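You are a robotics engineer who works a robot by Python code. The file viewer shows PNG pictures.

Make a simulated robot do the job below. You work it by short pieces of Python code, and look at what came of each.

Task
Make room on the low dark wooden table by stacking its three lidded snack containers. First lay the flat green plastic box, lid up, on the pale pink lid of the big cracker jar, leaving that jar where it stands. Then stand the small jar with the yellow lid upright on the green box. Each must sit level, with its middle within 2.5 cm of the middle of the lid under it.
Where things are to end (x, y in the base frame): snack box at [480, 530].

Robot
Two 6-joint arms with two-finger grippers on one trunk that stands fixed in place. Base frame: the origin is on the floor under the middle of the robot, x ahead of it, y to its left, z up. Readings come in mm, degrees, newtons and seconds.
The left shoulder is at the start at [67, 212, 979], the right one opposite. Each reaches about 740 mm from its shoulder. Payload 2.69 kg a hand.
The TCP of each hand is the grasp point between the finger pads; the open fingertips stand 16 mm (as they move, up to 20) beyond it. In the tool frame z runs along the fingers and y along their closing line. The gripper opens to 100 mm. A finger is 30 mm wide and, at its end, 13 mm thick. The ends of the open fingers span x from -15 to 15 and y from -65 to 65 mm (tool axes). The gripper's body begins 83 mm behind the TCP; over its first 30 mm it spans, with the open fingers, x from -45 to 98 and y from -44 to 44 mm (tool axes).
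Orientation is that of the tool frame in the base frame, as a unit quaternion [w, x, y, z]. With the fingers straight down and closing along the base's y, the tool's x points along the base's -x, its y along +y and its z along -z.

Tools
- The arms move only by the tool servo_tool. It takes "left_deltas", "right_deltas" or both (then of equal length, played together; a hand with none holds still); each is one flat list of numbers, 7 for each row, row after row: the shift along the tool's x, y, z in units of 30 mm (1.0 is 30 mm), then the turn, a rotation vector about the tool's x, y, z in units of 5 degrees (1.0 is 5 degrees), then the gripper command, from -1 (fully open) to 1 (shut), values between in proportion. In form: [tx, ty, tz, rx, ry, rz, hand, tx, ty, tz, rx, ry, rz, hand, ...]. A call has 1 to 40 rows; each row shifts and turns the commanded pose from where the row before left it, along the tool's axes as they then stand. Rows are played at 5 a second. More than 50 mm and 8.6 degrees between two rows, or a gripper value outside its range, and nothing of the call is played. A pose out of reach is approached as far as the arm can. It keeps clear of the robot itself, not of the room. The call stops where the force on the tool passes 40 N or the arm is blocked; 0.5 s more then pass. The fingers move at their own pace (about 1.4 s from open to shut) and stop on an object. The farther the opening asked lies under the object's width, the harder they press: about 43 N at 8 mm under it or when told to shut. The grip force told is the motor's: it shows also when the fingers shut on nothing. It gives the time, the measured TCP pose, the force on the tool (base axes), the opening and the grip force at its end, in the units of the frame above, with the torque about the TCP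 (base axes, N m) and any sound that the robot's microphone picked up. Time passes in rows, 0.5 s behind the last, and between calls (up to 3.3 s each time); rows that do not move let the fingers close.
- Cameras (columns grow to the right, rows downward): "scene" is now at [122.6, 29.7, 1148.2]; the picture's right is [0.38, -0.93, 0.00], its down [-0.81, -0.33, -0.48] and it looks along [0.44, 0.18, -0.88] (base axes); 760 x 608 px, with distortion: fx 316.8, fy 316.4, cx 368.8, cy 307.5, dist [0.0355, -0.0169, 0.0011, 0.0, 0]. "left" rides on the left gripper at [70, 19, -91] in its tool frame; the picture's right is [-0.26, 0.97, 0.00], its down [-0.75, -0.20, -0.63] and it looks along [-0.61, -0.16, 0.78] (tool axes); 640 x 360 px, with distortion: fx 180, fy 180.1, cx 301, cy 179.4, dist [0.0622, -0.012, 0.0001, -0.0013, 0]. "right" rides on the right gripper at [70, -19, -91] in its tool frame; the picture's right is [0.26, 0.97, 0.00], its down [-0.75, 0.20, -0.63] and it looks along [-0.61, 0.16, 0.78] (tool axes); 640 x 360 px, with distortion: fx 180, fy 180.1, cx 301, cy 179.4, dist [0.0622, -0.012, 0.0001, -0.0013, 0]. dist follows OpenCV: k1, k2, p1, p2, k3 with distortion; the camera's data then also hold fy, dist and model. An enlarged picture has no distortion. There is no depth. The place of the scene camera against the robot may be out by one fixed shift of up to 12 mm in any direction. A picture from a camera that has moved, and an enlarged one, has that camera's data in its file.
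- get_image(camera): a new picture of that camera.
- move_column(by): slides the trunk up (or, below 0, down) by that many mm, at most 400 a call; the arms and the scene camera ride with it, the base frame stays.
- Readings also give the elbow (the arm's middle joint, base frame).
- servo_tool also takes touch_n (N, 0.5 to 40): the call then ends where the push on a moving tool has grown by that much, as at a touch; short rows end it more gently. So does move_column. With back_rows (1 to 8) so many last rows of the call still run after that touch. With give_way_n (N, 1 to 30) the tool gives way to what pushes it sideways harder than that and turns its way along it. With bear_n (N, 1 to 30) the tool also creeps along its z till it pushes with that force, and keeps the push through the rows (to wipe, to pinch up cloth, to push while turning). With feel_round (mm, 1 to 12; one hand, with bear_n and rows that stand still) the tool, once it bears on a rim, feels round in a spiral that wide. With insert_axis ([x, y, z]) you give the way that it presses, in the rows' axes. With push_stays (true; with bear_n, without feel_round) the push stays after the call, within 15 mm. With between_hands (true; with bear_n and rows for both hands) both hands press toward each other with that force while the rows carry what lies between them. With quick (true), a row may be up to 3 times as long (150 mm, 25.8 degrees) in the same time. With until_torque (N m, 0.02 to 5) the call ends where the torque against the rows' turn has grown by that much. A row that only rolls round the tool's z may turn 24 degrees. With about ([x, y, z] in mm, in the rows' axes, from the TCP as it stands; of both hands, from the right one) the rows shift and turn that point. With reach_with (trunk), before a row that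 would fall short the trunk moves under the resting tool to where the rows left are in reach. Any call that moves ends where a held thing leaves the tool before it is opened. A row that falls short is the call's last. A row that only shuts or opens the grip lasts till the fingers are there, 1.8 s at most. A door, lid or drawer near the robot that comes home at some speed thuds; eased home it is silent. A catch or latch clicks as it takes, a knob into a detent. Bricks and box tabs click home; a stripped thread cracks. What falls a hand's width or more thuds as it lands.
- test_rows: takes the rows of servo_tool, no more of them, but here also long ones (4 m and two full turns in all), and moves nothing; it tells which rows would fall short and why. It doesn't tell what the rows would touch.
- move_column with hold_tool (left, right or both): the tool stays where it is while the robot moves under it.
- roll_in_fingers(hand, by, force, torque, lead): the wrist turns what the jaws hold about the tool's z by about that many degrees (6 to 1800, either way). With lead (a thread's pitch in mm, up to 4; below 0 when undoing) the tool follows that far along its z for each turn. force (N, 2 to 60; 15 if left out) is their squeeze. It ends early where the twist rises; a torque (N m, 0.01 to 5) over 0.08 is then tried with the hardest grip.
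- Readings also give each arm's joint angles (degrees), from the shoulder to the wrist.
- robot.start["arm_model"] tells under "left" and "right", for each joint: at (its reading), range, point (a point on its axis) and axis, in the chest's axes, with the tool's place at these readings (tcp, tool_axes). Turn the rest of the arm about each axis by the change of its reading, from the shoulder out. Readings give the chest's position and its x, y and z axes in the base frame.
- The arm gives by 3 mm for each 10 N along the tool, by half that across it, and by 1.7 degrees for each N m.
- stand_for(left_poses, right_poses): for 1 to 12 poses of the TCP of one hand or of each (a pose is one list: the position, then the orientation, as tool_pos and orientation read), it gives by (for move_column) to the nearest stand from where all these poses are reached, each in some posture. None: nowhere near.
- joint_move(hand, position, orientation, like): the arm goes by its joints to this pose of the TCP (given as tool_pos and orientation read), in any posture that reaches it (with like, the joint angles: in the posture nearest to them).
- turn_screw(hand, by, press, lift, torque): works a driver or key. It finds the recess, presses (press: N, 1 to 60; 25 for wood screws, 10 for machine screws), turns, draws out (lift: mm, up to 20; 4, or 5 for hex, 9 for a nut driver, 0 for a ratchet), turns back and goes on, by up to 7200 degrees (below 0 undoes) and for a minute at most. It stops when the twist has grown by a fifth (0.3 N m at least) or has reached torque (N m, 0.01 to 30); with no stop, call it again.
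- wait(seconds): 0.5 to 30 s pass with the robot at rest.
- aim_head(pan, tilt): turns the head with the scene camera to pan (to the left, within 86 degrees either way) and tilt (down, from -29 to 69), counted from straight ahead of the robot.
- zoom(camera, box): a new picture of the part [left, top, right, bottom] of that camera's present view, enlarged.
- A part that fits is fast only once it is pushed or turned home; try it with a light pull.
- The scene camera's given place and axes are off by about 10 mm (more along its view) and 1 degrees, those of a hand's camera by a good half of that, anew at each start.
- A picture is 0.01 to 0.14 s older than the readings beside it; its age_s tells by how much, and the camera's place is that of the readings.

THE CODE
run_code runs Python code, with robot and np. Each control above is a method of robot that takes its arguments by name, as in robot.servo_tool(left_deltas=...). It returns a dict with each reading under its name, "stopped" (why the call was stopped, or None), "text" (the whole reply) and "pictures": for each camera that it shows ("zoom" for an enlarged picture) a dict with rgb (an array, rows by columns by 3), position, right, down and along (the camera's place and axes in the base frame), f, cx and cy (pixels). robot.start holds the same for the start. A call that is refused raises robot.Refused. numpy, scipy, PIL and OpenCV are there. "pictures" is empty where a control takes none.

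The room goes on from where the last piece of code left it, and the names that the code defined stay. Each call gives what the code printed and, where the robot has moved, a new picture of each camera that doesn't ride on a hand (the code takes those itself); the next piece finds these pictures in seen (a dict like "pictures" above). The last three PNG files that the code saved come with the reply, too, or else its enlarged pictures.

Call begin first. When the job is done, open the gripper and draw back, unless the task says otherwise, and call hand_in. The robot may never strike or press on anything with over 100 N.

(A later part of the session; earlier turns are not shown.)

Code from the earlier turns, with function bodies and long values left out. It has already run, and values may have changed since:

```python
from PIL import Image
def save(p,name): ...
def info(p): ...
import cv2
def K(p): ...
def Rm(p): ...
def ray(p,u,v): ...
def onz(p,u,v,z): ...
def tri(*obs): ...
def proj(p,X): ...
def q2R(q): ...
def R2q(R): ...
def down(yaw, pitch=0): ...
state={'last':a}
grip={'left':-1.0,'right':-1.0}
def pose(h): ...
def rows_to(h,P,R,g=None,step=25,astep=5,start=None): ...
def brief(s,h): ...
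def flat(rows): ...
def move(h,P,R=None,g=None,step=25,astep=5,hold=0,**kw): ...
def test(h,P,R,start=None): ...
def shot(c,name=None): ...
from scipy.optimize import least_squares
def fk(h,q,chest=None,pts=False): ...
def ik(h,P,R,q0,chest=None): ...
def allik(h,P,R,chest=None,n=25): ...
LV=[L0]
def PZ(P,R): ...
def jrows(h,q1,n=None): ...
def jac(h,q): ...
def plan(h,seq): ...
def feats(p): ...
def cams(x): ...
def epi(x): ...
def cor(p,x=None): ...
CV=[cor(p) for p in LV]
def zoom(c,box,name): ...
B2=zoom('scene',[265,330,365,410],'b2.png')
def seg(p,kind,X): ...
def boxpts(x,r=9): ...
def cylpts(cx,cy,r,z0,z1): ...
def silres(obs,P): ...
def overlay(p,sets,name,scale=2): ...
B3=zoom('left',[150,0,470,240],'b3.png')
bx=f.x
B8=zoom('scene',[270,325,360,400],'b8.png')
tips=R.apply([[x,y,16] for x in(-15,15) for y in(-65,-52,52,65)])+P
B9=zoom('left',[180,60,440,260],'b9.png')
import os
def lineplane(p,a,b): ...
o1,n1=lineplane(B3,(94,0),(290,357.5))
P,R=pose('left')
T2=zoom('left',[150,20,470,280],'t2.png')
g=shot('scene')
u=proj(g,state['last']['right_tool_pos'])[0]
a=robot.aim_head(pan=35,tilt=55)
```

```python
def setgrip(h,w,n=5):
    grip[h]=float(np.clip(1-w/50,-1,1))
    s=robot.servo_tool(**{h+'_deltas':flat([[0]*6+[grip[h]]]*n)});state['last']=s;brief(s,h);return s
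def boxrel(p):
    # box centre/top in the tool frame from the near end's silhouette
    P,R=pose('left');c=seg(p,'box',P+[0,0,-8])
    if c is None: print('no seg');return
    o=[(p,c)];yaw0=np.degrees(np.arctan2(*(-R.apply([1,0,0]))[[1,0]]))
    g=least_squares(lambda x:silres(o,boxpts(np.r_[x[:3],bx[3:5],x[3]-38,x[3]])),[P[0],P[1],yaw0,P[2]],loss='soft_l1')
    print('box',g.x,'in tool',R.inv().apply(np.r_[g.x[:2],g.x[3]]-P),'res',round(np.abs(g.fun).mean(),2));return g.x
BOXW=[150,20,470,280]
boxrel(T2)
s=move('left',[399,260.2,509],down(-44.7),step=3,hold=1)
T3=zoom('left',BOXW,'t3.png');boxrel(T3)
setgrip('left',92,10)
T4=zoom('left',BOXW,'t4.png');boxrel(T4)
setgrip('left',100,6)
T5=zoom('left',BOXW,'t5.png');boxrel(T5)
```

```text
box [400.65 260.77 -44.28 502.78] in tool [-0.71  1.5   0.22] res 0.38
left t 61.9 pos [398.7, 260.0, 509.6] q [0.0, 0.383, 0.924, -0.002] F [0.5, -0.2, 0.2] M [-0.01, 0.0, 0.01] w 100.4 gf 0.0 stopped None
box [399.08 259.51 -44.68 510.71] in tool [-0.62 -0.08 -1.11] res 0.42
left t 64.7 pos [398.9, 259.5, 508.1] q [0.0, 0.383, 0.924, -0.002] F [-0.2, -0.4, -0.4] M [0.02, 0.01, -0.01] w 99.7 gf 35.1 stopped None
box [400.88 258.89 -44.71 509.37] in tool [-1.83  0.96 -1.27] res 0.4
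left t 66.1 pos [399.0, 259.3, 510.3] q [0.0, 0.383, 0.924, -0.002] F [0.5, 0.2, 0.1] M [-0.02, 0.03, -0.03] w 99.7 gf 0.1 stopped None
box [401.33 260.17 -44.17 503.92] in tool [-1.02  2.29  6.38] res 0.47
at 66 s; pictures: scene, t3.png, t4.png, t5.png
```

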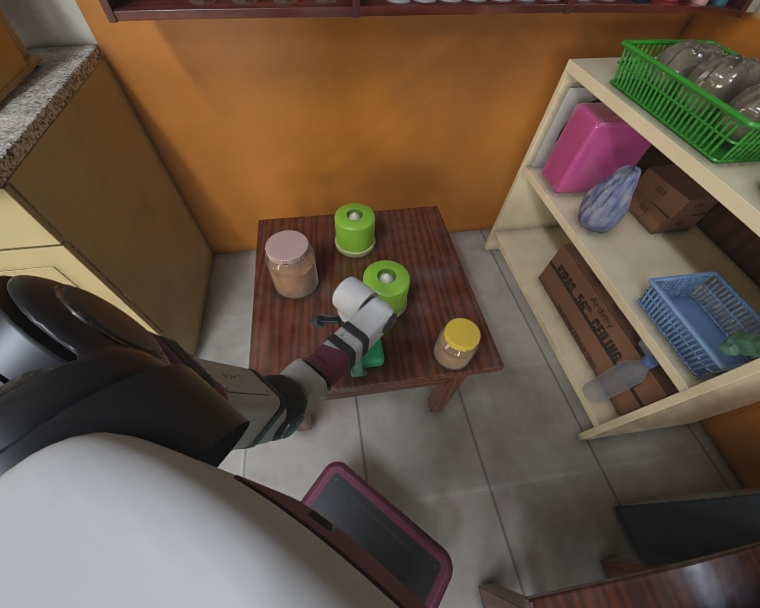

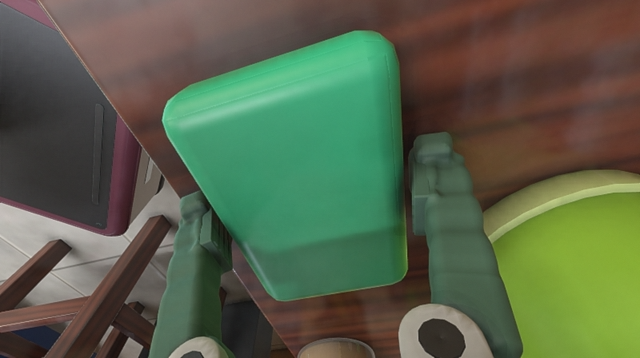

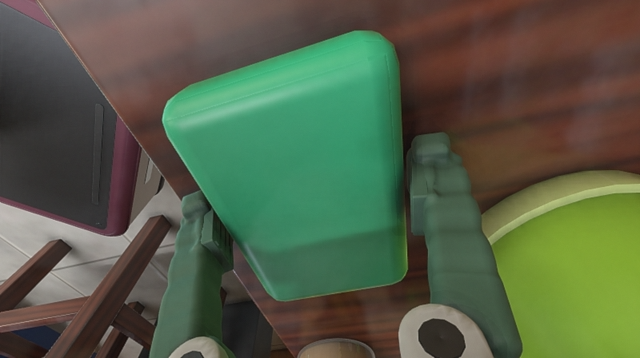

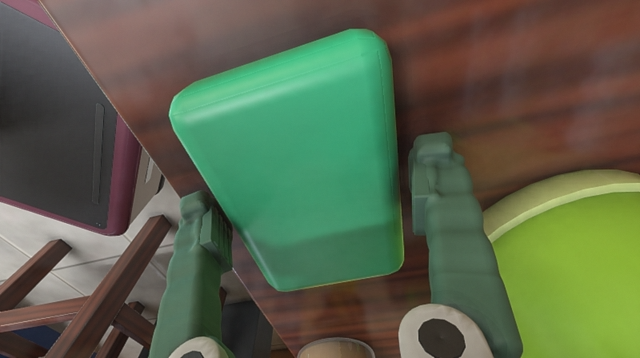

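```python
tiles=[]
PK=[479,537,55,592,610]
for i in [1,2,3,4,7,8]:
    p=LV[i];u=proj(p,[479,537,600])[0];h=int(75*180/np.linalg.norm(np.array(p['position'])-[479,537,600])*(2.2 if i==8 else 1.3))
    sc=400/(2*h);A=np.array([[sc,0,-(u[0]-h)*sc],[0,sc,-(u[1]-h)*sc]])
    im=cv2.warpAffine(p['rgb'],A,(400,400),flags=cv2.INTER_CUBIC)
    for zz in (592,610):
        uv=proj(p,cylpts(479,537,55,zz,zz)[:72])@A[:,:2].T+A[:,2]
        for w in uv[::2]:cv2.circle(im,tuple(np.round(w).astype(int).tolist()),1,(0,0,255) if zz==610 else (0,255,255),-1)
    tiles.append(im)
Image.fromarray(np.vstack([np.hstack(tiles[:3]),np.hstack(tiles[3:])])).save('o.png')
```

```text
at 66 s; pictures: o.png
```

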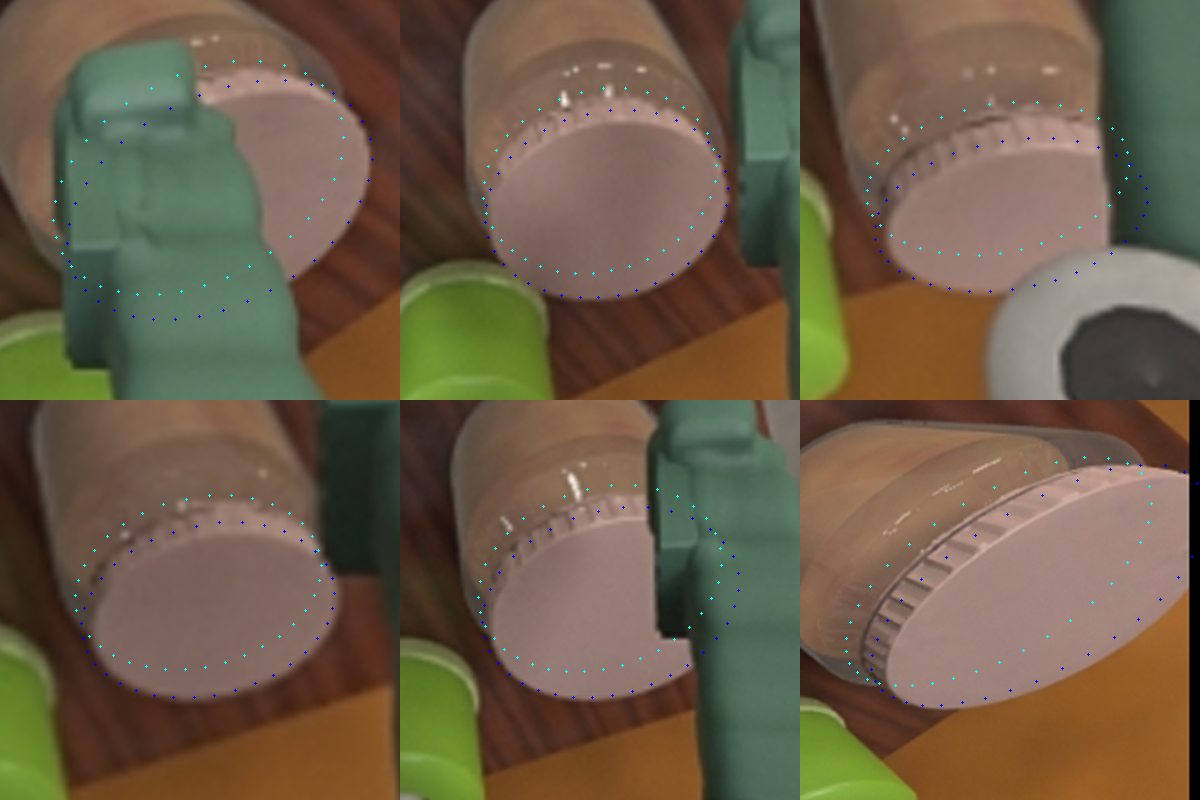

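```python
rim={1:[(210,95),(270,88),(320,100),(358,130),(369,170),(350,225),(300,275)],
2:[(490,215),(510,165),(560,132),(620,120),(680,130),(718,165),(726,205),(700,258),(650,290),(595,298),(535,282),(500,250)],
3:[(888,228),(910,188),(970,158),(1040,148),(1095,155),(905,265),(950,289),(990,293)],
4:[(92,622),(115,575),(170,545),(230,533),(290,542),(330,570),(339,605),(315,655),(260,688),(190,699),(125,682)],
7:[(492,622),(510,570),(560,533),(630,518),(505,665),(550,695),(600,700),(660,686)],
8:[(887,668),(910,612),(970,555),(1050,505),(1130,478),(1175,477),(1150,615),(1080,665),(1000,700),(945,709),(900,695)]}
O=[]
for k,i in enumerate([1,2,3,4,7,8]):
    p=LV[i];u=proj(p,[479,537,600])[0];h=int(75*180/np.linalg.norm(np.array(p['position'])-[479,537,600])*(2.2 if i==8 else 1.3));sc=400/(2*h)
    for w in rim[i]: O.append((i,(np.array(w)-[400*(k%3),400*(k//3)])/sc+u-h))
for V in (LV,CV):
    f=least_squares(lambda x:[np.linalg.norm(onz(V[i],*w,x[3])[:2]-x[:2])-x[2] for i,w in O],[480,536,52,613]);print(f.x,np.abs(f.fun).mean())
s=move('left',[400.5,260,508],down(-44.5),step=3,hold=1)
setgrip('left',88,8)
s=move('left',[400.5,260,530],down(-44.5),step=5,hold=4)
T6=zoom('left',BOXW,'t6.png');boxrel(T6)
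```

```text
[479.01 538.36  52.85 613.06] 1.1945162220333576
[476.87 536.81  52.85 624.06] 1.1348007373758433
left t 66.9 pos [400.5, 260.9, 508.2] q [0.002, 0.378, 0.926, 0.003] F [-0.1, -0.1, -0.4] M [-0.02, -0.01, -0.04] w 99.7 gf 0.1 stopped None
left t 69.3 pos [400.6, 260.8, 508.0] q [0.002, 0.378, 0.926, 0.003] F [0.9, 0.1, 0.8] M [0.01, 0.01, 0.0] w 96.3 gf 40.2 stopped None
left t 71.2 pos [400.5, 259.8, 529.8] q [-0.001, 0.378, 0.926, -0.002] F [-0.5, 0.0, 0.2] M [0.0, 0.02, -0.02] w 96.3 gf 40.7 stopped None
box [402.18 262.66 -43.77 524.18] in tool [0.8  3.24 5.6 ] res 1.64
at 71 s; pictures: scene, t6.png
```

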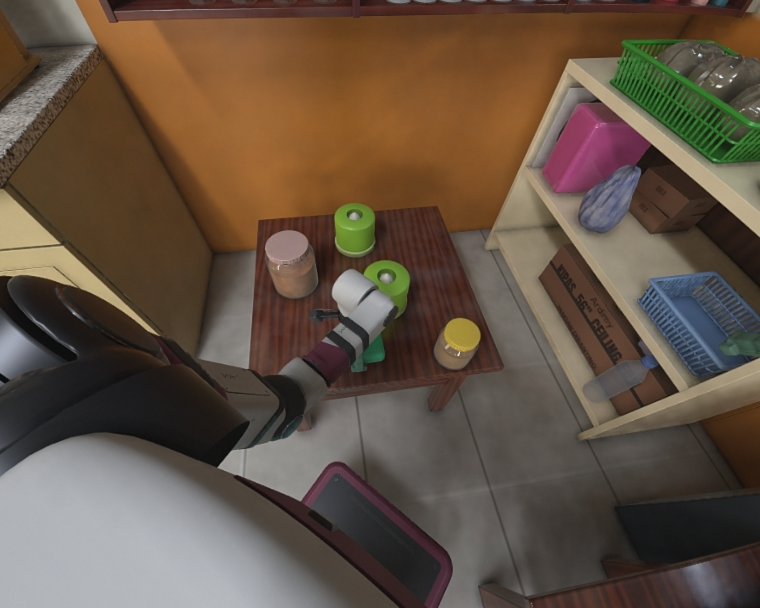

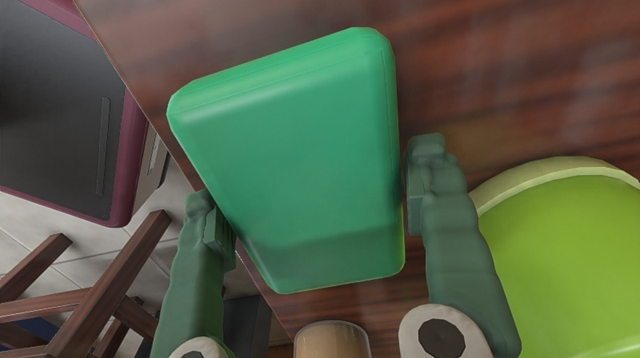

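```python
print(state['last']['chest position'])
Rb=down(-44.5)
seq=[([400,290,590],Rb),([420,390,690],Rb),([479,536,690],Rb),([479,536,650],Rb)]
plan('left',seq)
rows=[];cur=pose('left')
for P,R in seq: rows+=rows_to('left',P,R,None,20,5,cur);cur=(np.array(P,float),R)
print(robot.test_rows(left_deltas=flat(rows))['text'])
```

```text
[0.7, -0.2, 1031.8]
[400, 290, 590] [  12.    8.    0.   94.    8. -105.  -40.] elbow [162. 247. 759.]
  short [420. 390. 690.] 1.2 [  17.74   33.65    0.    100.25   36.88 -115.    -32.66]
[420, 390, 690] [  18.   34.    0.  100.   37. -115.  -33.] elbow [187. 365. 814.]
[479, 536, 690] [ 47.  43.   0.  30.  33. -88. -68.] elbow [294. 375. 927.]
  short [479. 536. 670.] 2.5 [ 50.9   41.44   0.    19.27  31.5  -80.36 -71.94]
  short [479. 536. 660.] 4.7 [ 49.96  40.87   0.    19.24  31.58 -78.81 -71.83]
  short [479. 536. 650.] 7.2 [ 49.03  40.29   0.    19.19  31.64 -77.24 -71.71]
[479, 536, 650] [ 49.  40.   0.  19.  32. -77. -72.] elbow [303. 363. 926.]
left hand would fall short: row 21, 22 (row 21: the arm is stretched; short by 10.0 mm and 0.0 degrees; the last pose is in reach with the trunk moved by -50.0 mm; with reach_with the robot looks for a place from which the rows are in reach)
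at 71 s; pictures: scene
```

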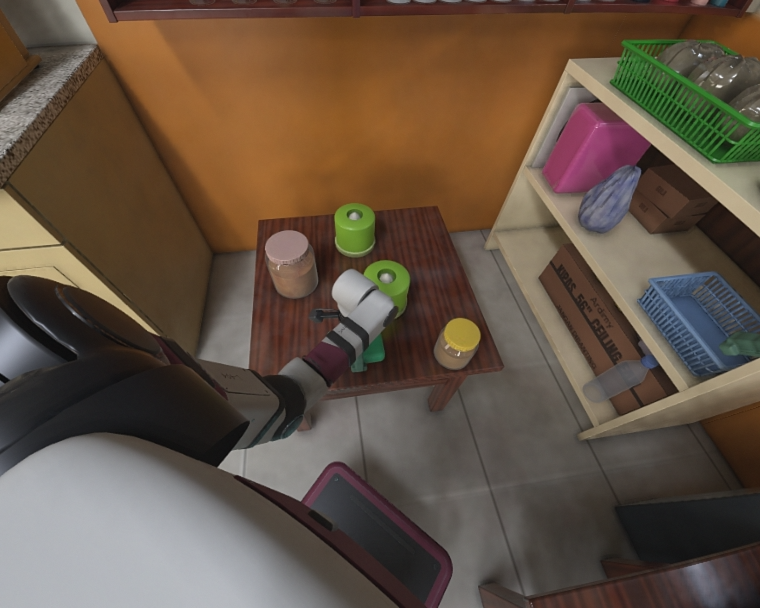

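```python
s=move('left',[400,285,590],Rb,step=12)
s=move('left',[440,380,690],Rb,step=15)
s=move('left',[468,490,700],Rb,step=15,hold=1);print(s['left_joint angles'])
s=robot.move_column(by=-60,hold_tool='left');state['last']=s;brief(s,'left');print(s['chest position'],s['left_joint angles'],s['right_tool_pos'])
s=move('left',[479,536,690],Rb,step=10,hold=3);print(s['left_joint angles'])
T7=zoom('left',BOXW,'t7.png');boxrel(T7);L7=shot('left','l.png')
```

```text
left t 72.9 pos [400.1, 284.7, 589.8] q [-0.001, 0.378, 0.926, -0.002] F [0.3, -0.5, 0.0] M [-0.01, 0.0, -0.04] w 96.3 gf 40.7 stopped None
left t 75.5 pos [442.1, 380.3, 689.6] q [0.002, 0.378, 0.926, 0.002] F [0.0, -0.1, -1.0] M [0.0, 0.04, -0.01] w 96.3 gf 40.8 stopped None
left t 77.6 pos [467.5, 489.8, 701.2] q [-0.002, 0.379, 0.926, 0.002] F [-0.4, 0.3, -0.8] M [0.0, 0.0, 0.0] w 96.3 gf 40.1 stopped None
[32.5, 42.3, 0.0, 65.8, 38.2, -102.7, -51.3]
left t 79.1 pos [468.8, 490.8, 700.5] q [-0.002, 0.379, 0.926, 0.002] F [-0.6, 0.2, -1.5] M [0.01, -0.02, 0.02] w 96.3 gf 41.0 stopped None
[0.1, 0.4, 974.5] [34.5, 47.1, 0.0, 73.4, 43.9, -111.5, -46.8] [541.7, -283.2, 785.0]
left t 80.7 pos [477.6, 535.6, 690.7] q [-0.002, 0.378, 0.926, 0.0] F [-0.1, 0.2, -1.1] M [-0.02, 0.0, 0.02] w 96.3 gf 40.6 stopped None
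[43.6, 47.4, 0.0, 49.1, 37.9, -101.9, -61.3]
box [478.36 534.05 -44.39 685.8 ] in tool [-1.65 -0.57  4.9 ] res 0.53
at 81 s; pictures: scene, t7.png, l.png
```

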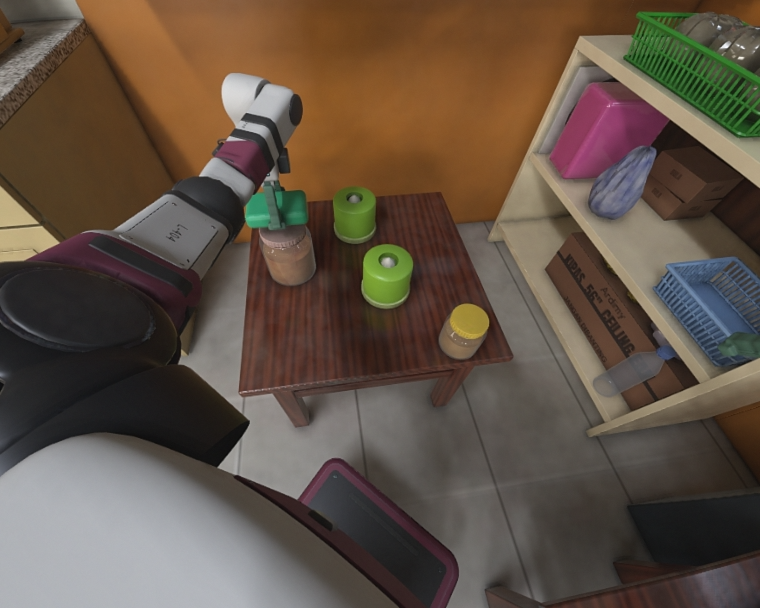

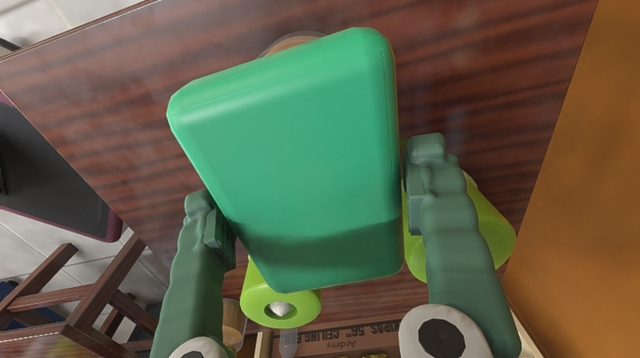

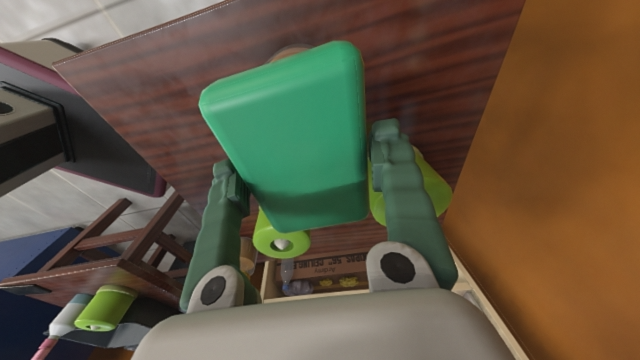

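```python
s=move('left',[478.5,536,670],Rb,step=5,touch_n=3)
if not s['stopped']: s=move('left',[478.5,536,642],Rb,step=1.5,touch_n=3)
s=robot.wait(seconds=0.6);state['last']=s;brief(s,'left')
Z1=zoom('scene',[225,170,345,295],'z1.png');T8=zoom('left',BOXW,'t8.png');boxrel(T8)
```

```text
left t 82.4 pos [477.5, 535.0, 670.3] q [0.002, 0.381, 0.924, -0.001] F [-0.4, 0.5, -0.7] M [0.0, -0.03, 0.0] w 96.3 gf 39.9 stopped None
left t 85.0 pos [480.5, 536.7, 658.1] q [0.002, 0.381, 0.924, 0.001] F [0.0, 1.7, 0.4] M [0.03, -0.01, -0.05] w 96.3 gf 40.4 stopped stopped in row 10 (left hand): the force on the tool changed by as much as was asked; the commanded pose now lies on the row's line, as far along as the tool got
left t 85.6 pos [479.0, 536.2, 657.6] q [0.001, 0.382, 0.924, 0.0] F [0.4, 0.9, 0.5] M [0.09, -0.08, -0.02] w 96.3 gf 40.3 stopped None
box [481.12 535.24 -44.72 654.42] in tool [-2.17  0.82  3.19] res 0.46
at 86 s; pictures: scene, z1.png, t8.png
```

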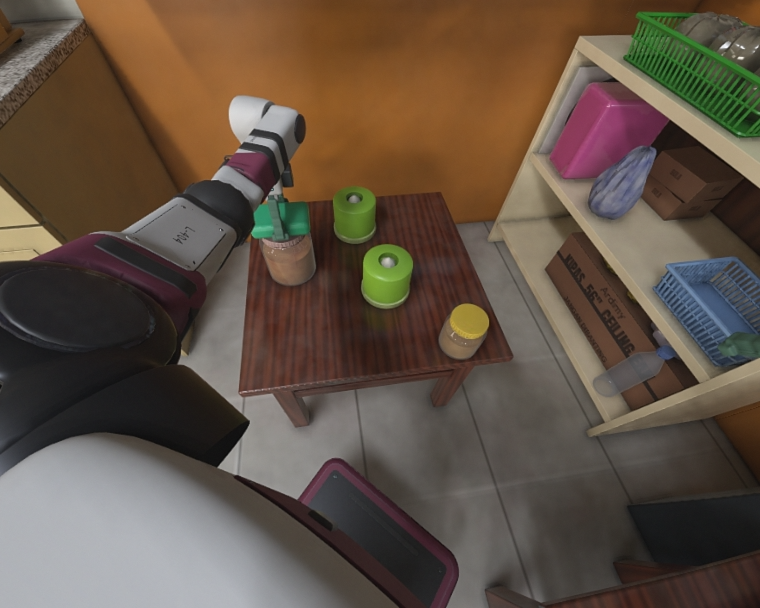

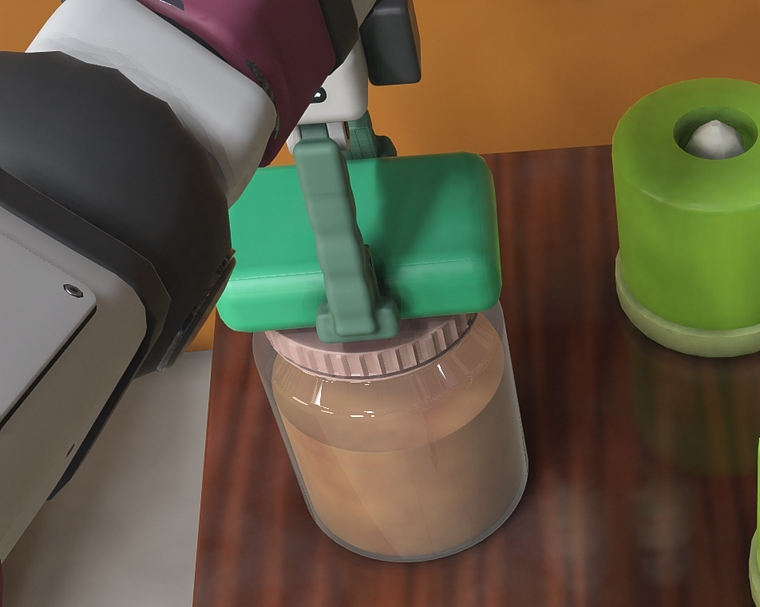

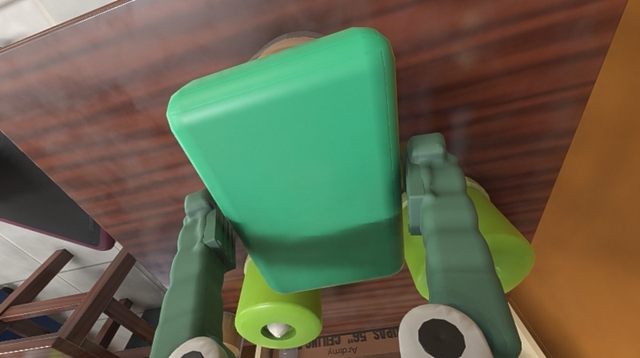

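```python
setgrip('left',100,7)
s=move('left',[479,536.2,668],Rb,step=2,hold=2)
T9=zoom('left',BOXW,'t9.png');boxrel(T9)
Z1=zoom('scene',[225,170,345,295],'z1.png')
```

```text
left t 87.3 pos [479.1, 536.3, 657.5] q [0.001, 0.377, 0.926, 0.001] F [0.0, -0.2, 0.7] M [-0.02, 0.01, -0.02] w 99.9 gf 0.0 stopped None
left t 89.0 pos [480.3, 536.8, 667.9] q [0.0, 0.38, 0.925, -0.002] F [-0.1, 0.2, 0.0] M [0.0, 0.03, 0.01] w 99.9 gf 0.0 stopped None
box [480.37 536.63 -44.52 653.3 ] in tool [-0.15 -0.02 14.6 ] res 0.46
at 89 s; pictures: scene, t9.png, z1.png
```

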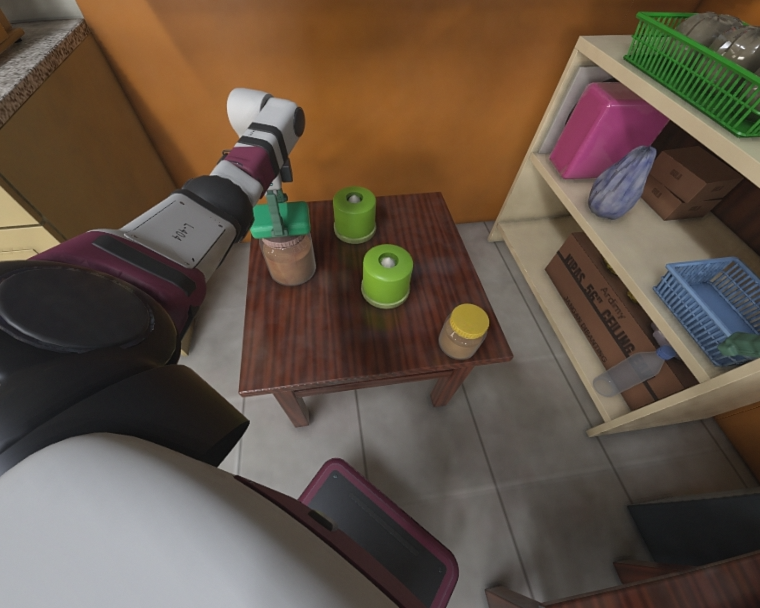

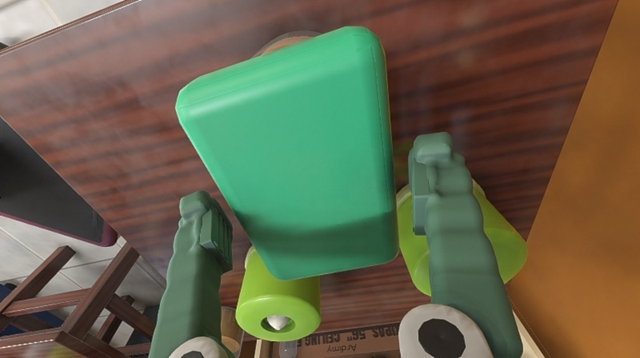

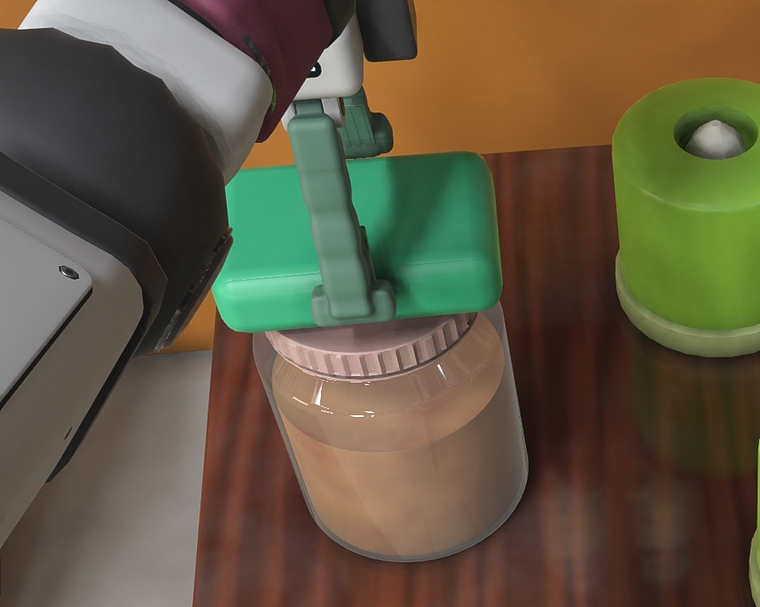

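```python
s=move('left',[479,535,705],Rb,step=8)
s=robot.move_column(by=50);state['last']=s;brief(s,'left');print(s['chest position'])
Ry=down(-20)
seq=[([465,470,730],Rb),([460,370,685],down(-30)),([490,180,650],Ry),([530,90,650],Ry)]
plan('left',seq)
for c in (975,990,1005):
    for z in (650,610,575): print(c,z,ik('left',np.array([546,72,z]),Ry,[47,-14,0,43,-5,-88,0],np.array([0.5,0,c])))
```

```text
left t 90.4 pos [478.7, 533.9, 705.7] q [0.001, 0.379, 0.925, 0.0] F [-0.2, 0.1, 0.8] M [0.03, 0.02, -0.01] w 99.9 gf 0.0 stopped None
left t 91.6 pos [479.2, 533.9, 755.6] q [-0.001, 0.38, 0.925, -0.003] F [-0.3, -1.2, -0.5] M [0.01, 0.0, 0.01] w 99.9 gf 0.0 stopped None
[-0.1, -0.8, 1023.0]
[465, 470, 730] [  32.   44.    0.   77.   43. -111.  -44.] elbow [238. 396. 870.]
[460, 370, 685] [  26.   28.    0.   90.   30. -115.  -22.] elbow [229. 333. 811.]
  short [467.5  322.5  676.25] 6.0 [  27.64   19.3     0.     89.65   21.44 -115.    -18.79]
  short [475.  275.  667.5] 4.7 [  29.58   10.51    0.     87.47   12.52 -115.    -16.15]
[490, 180, 650] [  34.   -4.    0.   78.   -1. -111.   -8.] elbow [253. 171. 798.]
[530, 90, 650] [ 48. -12.   0.  54.  -3. -99.   0.] elbow [289. 121. 846.]
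975 650 (array([  54.91,  -11.78,    0.  ,   52.51,   -0.43, -103.93,    3.25]), np.float64(2.7619096841161837e-13))
975 610 (array([ 54.26, -11.86,   0.  ,  43.99,  -0.71, -94.85,   3.15]), np.float64(6.991199627484251e-13))
975 575 (array([ 56.11, -11.56,   0.  ,  32.05,   0.17, -84.53,   3.52]), np.float64(5.843900461421499e-12))
990 650 (array([  54.44,  -11.86,    0.  ,   49.71,   -0.65, -100.72,    3.15]), np.float64(3.0006713001969113e-13))
990 610 (array([ 54.64, -11.78,   0.  ,  39.67,  -0.52, -90.86,   3.26]), np.float64(3.0426342570034134e-13))
990 575 (array([ 59.  , -11.28,   0.  ,  22.78,   1.49, -77.8 ,   3.82]), np.float64(5.078288898622737e-13))
1005 650 (array([ 54.23, -11.88,   0.  ,  46.46,  -0.74, -97.3 ,   3.13]), np.float64(5.25370194388867e-12))
1005 610 (array([ 55.59, -11.63,   0.  ,  34.25,  -0.07, -86.27,   3.44]), np.float64(1.0782158628938814e-12))
1005 575 (array([ 62.67, -11.15,   0.  ,  11.84,   3.12, -69.5 ,   3.91]), np.float64(2.9418486579684613))
at 92 s; pictures: scene
```

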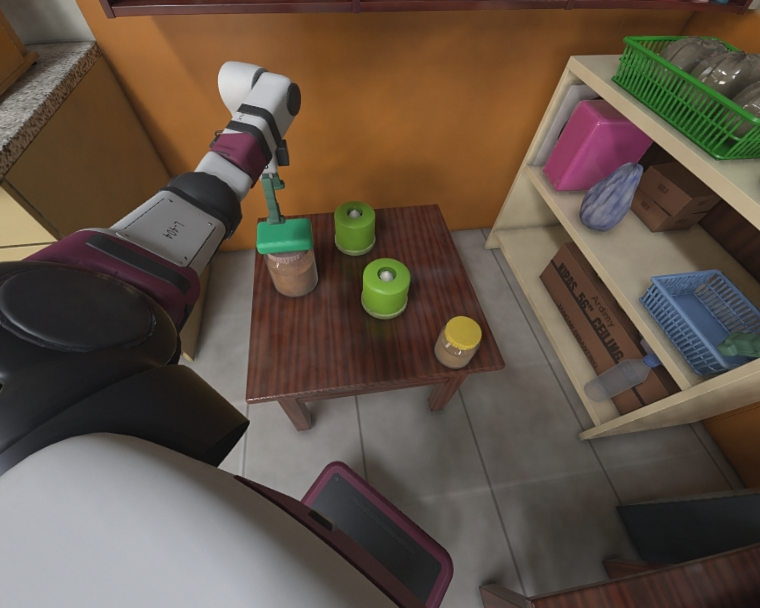

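```python
seq=[([465,470,730],Rb),([475,370,690],down(-25,8)),([480,200,660],down(-20,5)),([500,110,655],Ry)]
plan('left',seq)
YV=[]
for P,R in seq:
    s=move('left',P,R,step=20,hold=1)
    if s['stopped']:break
    if P[1]<250: YV.append(shot('left'))
s=robot.move_column(by=-60,hold_tool='left');state['last']=s;brief(s,'left');print(s['chest position'],s['left_joint angles'])
s=move('left',[545,72,635],Ry,step=12,hold=3);print(s['left_joint angles'])
YV.append(shot('left','l.png'));Y2=zoom('left',BOXW,'y2.png')
```

```text
[465, 470, 730] [  32.   44.    0.   77.   43. -111.  -44.] elbow [238. 396. 870.]
[475, 370, 690] [  24.   31.    0.   93.   36. -108.  -15.] elbow [218. 348. 813.]
[480, 200, 660] [  29.   -2.    0.   89.    1. -112.  -10.] elbow [234. 186. 783.]
[500, 110, 655] [  39.  -13.    0.   70.   -7. -107.   -3.] elbow [261. 125. 817.]
left t 92.8 pos [464.2, 469.8, 728.5] q [-0.001, 0.379, 0.925, 0.001] F [0.8, 0.3, 0.2] M [0.01, 0.01, 0.01] w 99.9 gf 0.1 stopped None
left t 94.4 pos [475.6, 370.9, 691.7] q [0.068, 0.215, 0.974, -0.012] F [-0.6, -0.1, 0.3] M [0.03, 0.0, -0.01] w 99.9 gf 0.0 stopped None
left t 96.8 pos [480.7, 200.7, 659.5] q [0.046, 0.175, 0.983, -0.008] F [-1.0, 0.5, 0.1] M [-0.01, -0.03, 0.0] w 99.9 gf 0.0 stopped None
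left t 98.2 pos [500.2, 108.1, 655.1] q [-0.002, 0.171, 0.985, -0.001] F [-0.6, -0.1, -0.5] M [0.02, 0.03, -0.02] w 99.9 gf 0.0 stopped None
left t 99.5 pos [499.7, 109.4, 654.3] q [-0.002, 0.171, 0.985, -0.002] F [-0.2, 0.0, 0.1] M [0.05, 0.0, -0.02] w 99.9 gf 0.0 stopped None
[-0.1, 0.1, 988.3] [41.5, -12.7, 0.0, 74.6, -6.0, -114.2, -2.8]
left t 101.4 pos [543.1, 70.9, 635.8] q [-0.001, 0.175, 0.985, 0.002] F [0.2, -0.7, 0.3] M [-0.02, 0.0, 0.0] w 99.9 gf 0.1 stopped None
[53.8, -12.3, 0.0, 48.0, -1.3, -98.6, 3.0]
at 101 s; pictures: scene, l.png, y2.png
```

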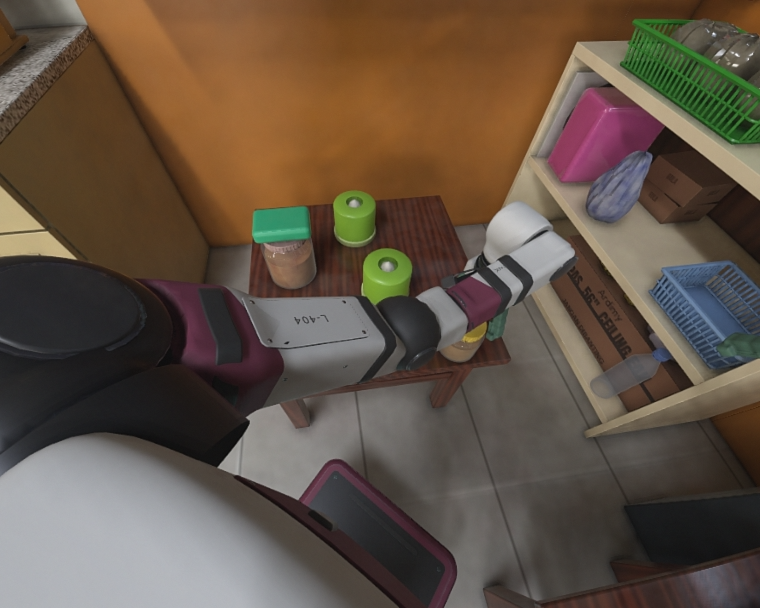

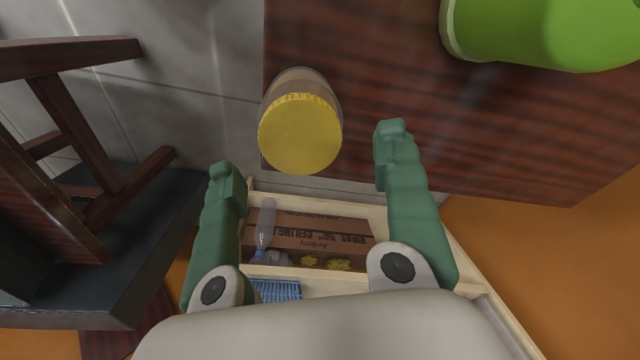

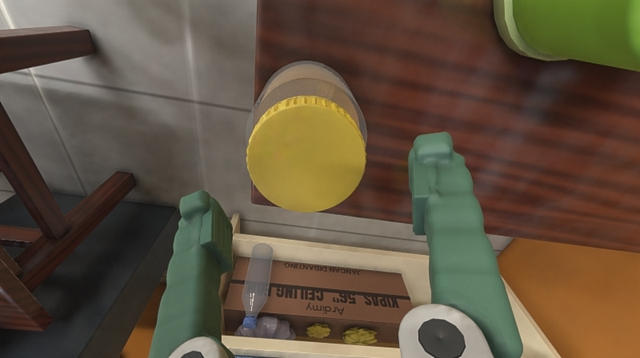

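```python
obs=[(p,seg(p,'yel',[545,72,575])) for p in YV+[Y2]+[LV[i] for i in (2,3,4)]];print([o[1] is not None for o in obs]);obs=[o for o in obs if o[1] is not None]
f=least_squares(lambda x:silres(obs,cylpts(*x)),[543,71,35,560,578],loss='soft_l1');yl=f.x;print(f.x,np.abs(f.fun).reshape(len(obs),-1).mean(1))
Y3=zoom('left',[200,50,400,190],'y3.png')
overlay(Y3,[(cylpts(*yl),(255,0,0),True),(cylpts(yl[0],yl[1],43,470,548),(0,255,255),True)],'o.png')
overlay(YV[0],[(cylpts(*yl),(255,0,0),True),(cylpts(yl[0],yl[1],43,470,548),(0,255,255),True)],'o2.png')
```

```text
[True, True, True, True, True, True, True]
[548.57  69.67  37.82 556.91 576.33] [6.84 1.13 1.16 1.13 1.62 1.61 2.87]
at 101 s; pictures: y3.png, o.png, o2.png
```

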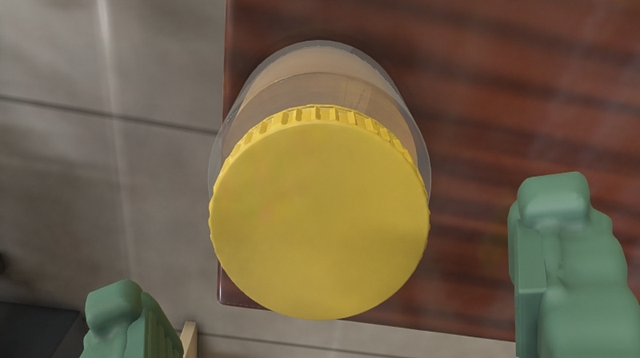

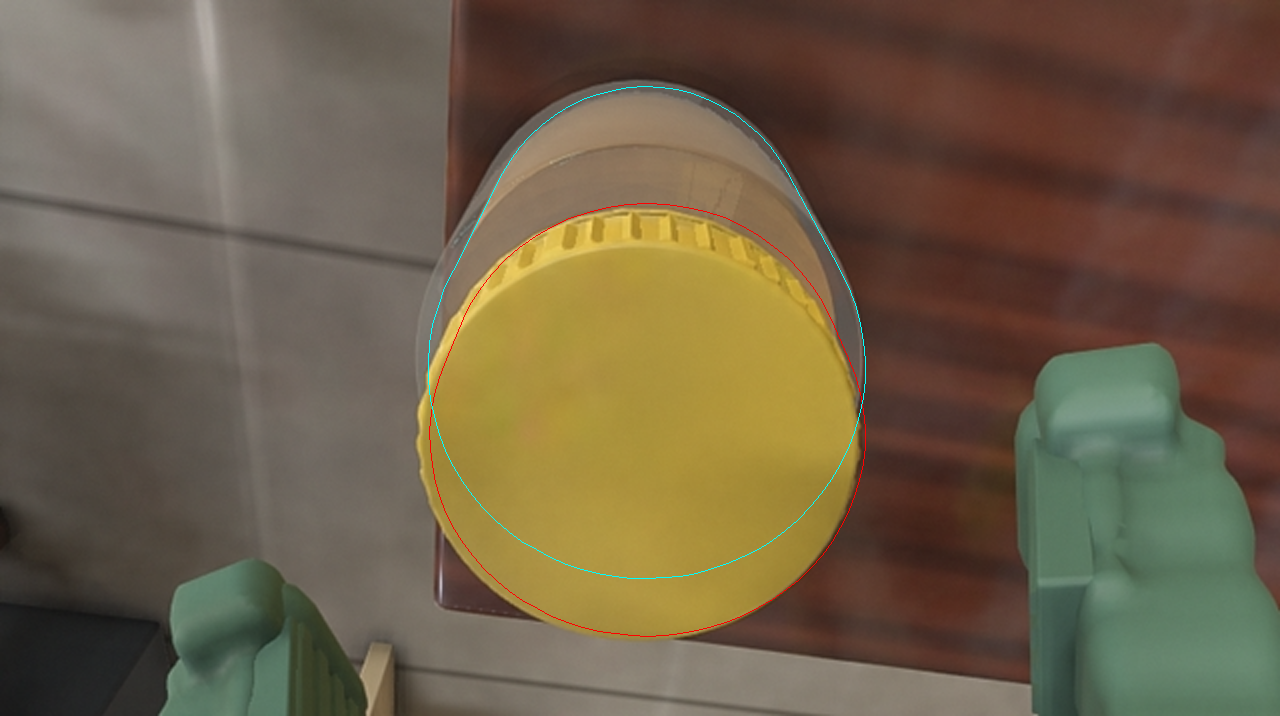

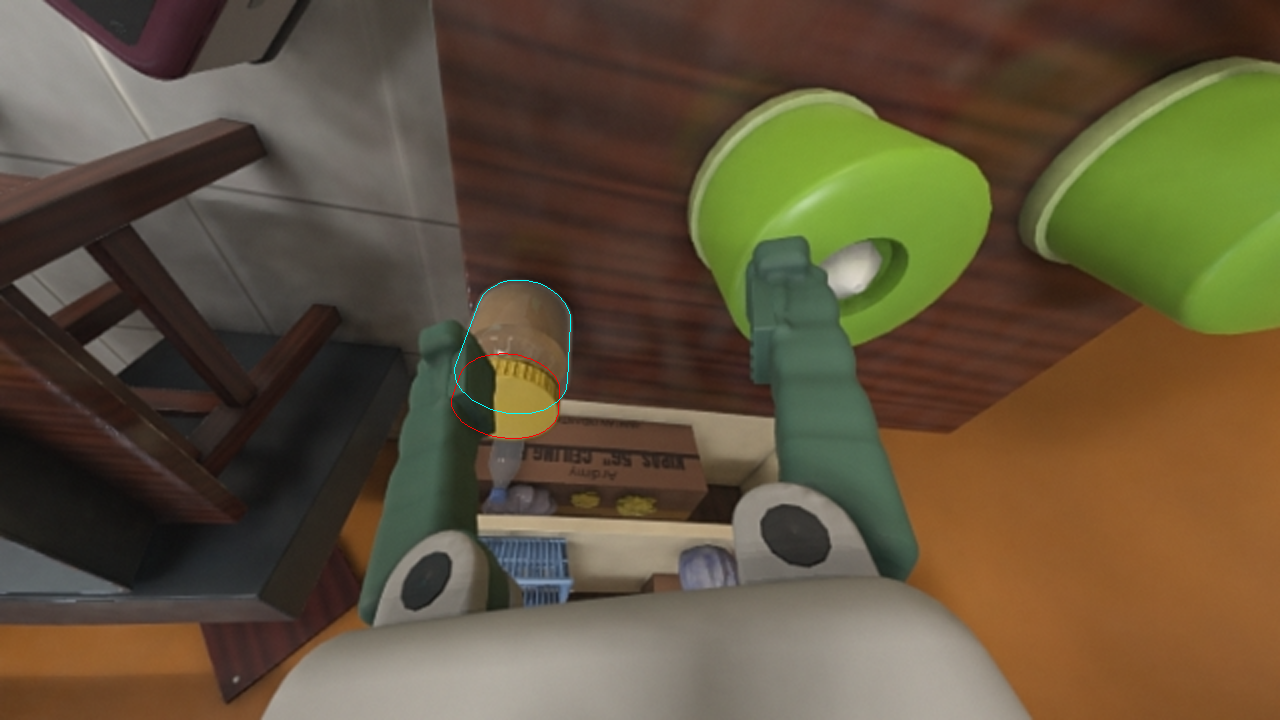

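```python
s=move('left',[548,68.7,615],Ry,step=10)
s=robot.move_column(by=-35,hold_tool='left');state['last']=s;brief(s,'left');print(s['chest position'],s['left_joint angles'],s['right_tool_pos'])
s=move('left',[548,68.7,600],Ry,step=5,hold=2)
Y4=zoom('left',BOXW,'y4.png')
def lidrel(p):
    P,R=pose('left');c=seg(p,'yel',np.r_[P[:2],min(P[2],578 if P[2]<640 and P[1]<150 else P[2])])
    if c is None: print('no seg');return
    g=least_squares(lambda x:silres([(p,c)],cylpts(x[0],x[1],38,x[2]-15,x[2])),[P[0],P[1],P[2]-5],loss='soft_l1')
    print('lid',g.x,'in tool',R.inv().apply(g.x-P),'res',round(np.abs(g.fun).mean(),2));return g.x
lidrel(Y4)
```

```text
left t 102.5 pos [549.0, 68.8, 615.2] q [0.001, 0.175, 0.985, -0.001] F [0.0, 0.8, 0.1] M [-0.02, 0.02, -0.03] w 99.9 gf 0.0 stopped None
left t 103.7 pos [548.9, 68.5, 615.3] q [0.001, 0.175, 0.985, -0.001] F [0.7, 0.0, -0.1] M [-0.01, 0.01, 0.0] w 99.9 gf 0.0 stopped None
[0.0, 0.1, 954.7] [55.4, -11.8, 0.0, 48.3, -0.1, -99.9, 3.3] [542.1, -282.9, 762.6]
left t 104.9 pos [546.3, 69.3, 599.5] q [0.0, 0.171, 0.985, 0.0] F [0.7, -0.3, -0.3] M [-0.01, -0.02, 0.01] w 99.9 gf 0.0 stopped None
lid [545.91  68.62 577.38] in tool [ 0.14 -0.78 22.12] res 0.2
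at 105 s; pictures: scene, y4.png
```

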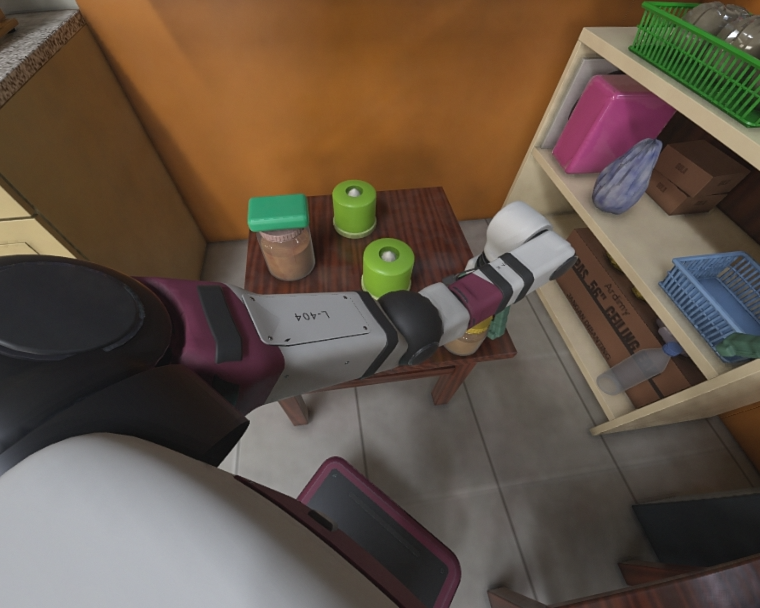

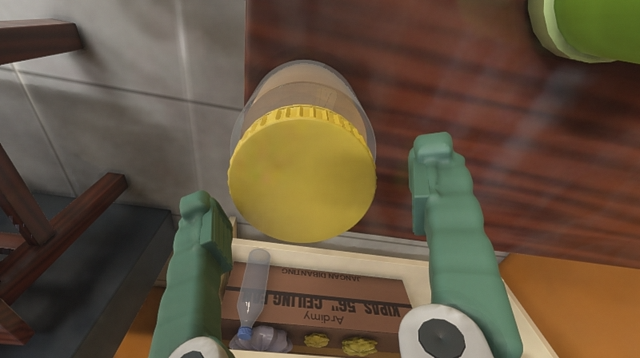

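```python
def rel(h,d,n,hold=0,**kw):
    R=pose(h)[1];v=R.inv().apply(np.array(d,float))/n/30
    s=robot.servo_tool(**{h+'_deltas':flat([list(v)+[0,0,0,grip[h]]]*n+[[0]*6+[grip[h]]]*hold)},**kw);state['last']=s;brief(s,h);return s
s=rel('left',[0,-.5,-26],8,touch_n=3)
Y5=zoom('left',BOXW,'y5.png');lidrel(Y5)
if not s['stopped']:
    for w in (90,84,74): setgrip('left',w,3)
    Y6=zoom('left',BOXW,'y6.png');lidrel(Y6)
```

```text
left t 107.0 pos [547.4, 68.6, 573.1] q [0.0, 0.171, 0.985, 0.0] F [-0.1, -0.6, -0.1] M [-0.02, -0.03, -0.01] w 99.9 gf 0.0 stopped None
lid [547.14  68.35 577.33] in tool [ 0.16 -0.32 -4.23] res 0.2
left t 108.2 pos [547.6, 68.3, 573.1] q [0.0, 0.171, 0.985, 0.0] F [0.7, -0.8, 0.5] M [0.03, -0.01, -0.01] w 90.1 gf 0.2 stopped None
left t 109.8 pos [547.5, 68.6, 573.0] q [-0.001, 0.171, 0.985, 0.0] F [-0.5, 0.4, -1.1] M [-0.01, 0.01, -0.01] w 84.4 gf 1.8 stopped None
left t 111.0 pos [547.5, 68.6, 572.9] q [-0.001, 0.171, 0.985, 0.0] F [-0.1, 0.4, 0.7] M [0.05, 0.0, 0.01] w 84.0 gf 35.7 stopped None
lid [547.89  70.94 577.01] in tool [ 0.43  2.33 -4.11] res 0.26
at 111 s; pictures: scene, y5.png, y6.png
```

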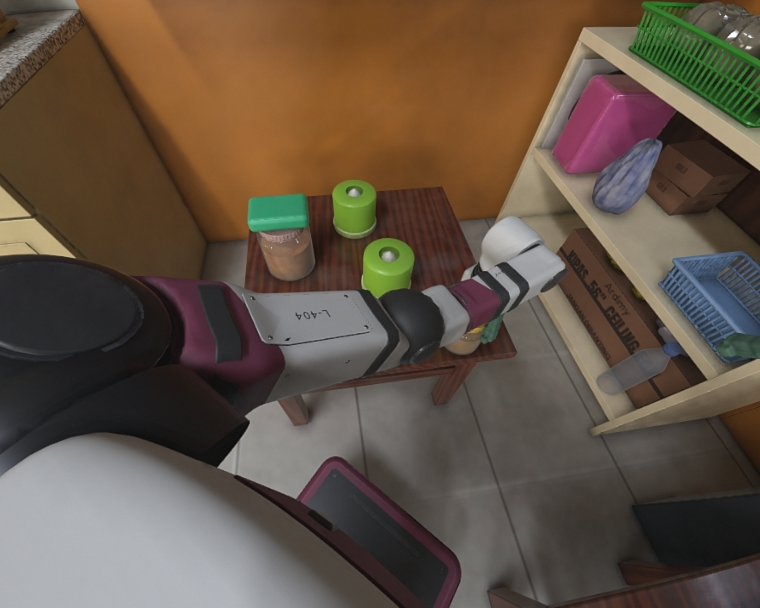

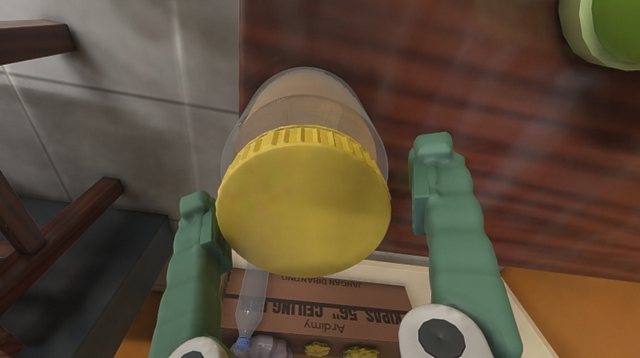

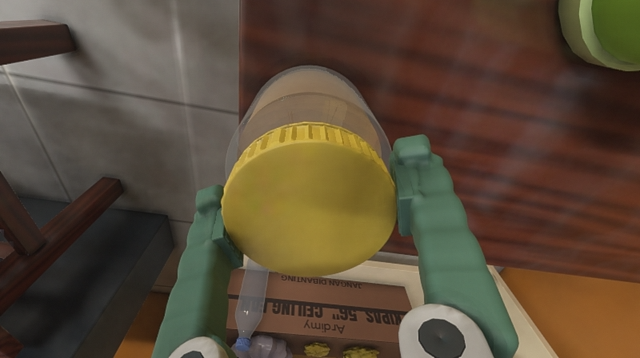

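```python
s=rel('left',[0,0,20],6,hold=2)
s=robot.wait(seconds=1.5);state['last']=s;brief(s,'left')
Y7=zoom('left',BOXW,'y7.png');lidrel(Y7)
Z2=zoom('scene',[415,280,535,376],'z2.png')
```

```text
left t 112.7 pos [547.9, 69.5, 592.7] q [-0.001, 0.171, 0.985, 0.0] F [-0.6, -0.3, -3.9] M [0.0, -0.03, 0.0] w 84.0 gf 36.7 stopped None
left t 114.2 pos [548.0, 69.5, 592.6] q [-0.001, 0.171, 0.985, 0.0] F [-1.3, -0.2, -2.7] M [0.0, -0.01, 0.0] w 84.0 gf 36.3 stopped None
lid [546.83  70.77 597.39] in tool [ 1.54  0.8  -4.79] res 0.26
at 114 s; pictures: scene, y7.png, z2.png
```

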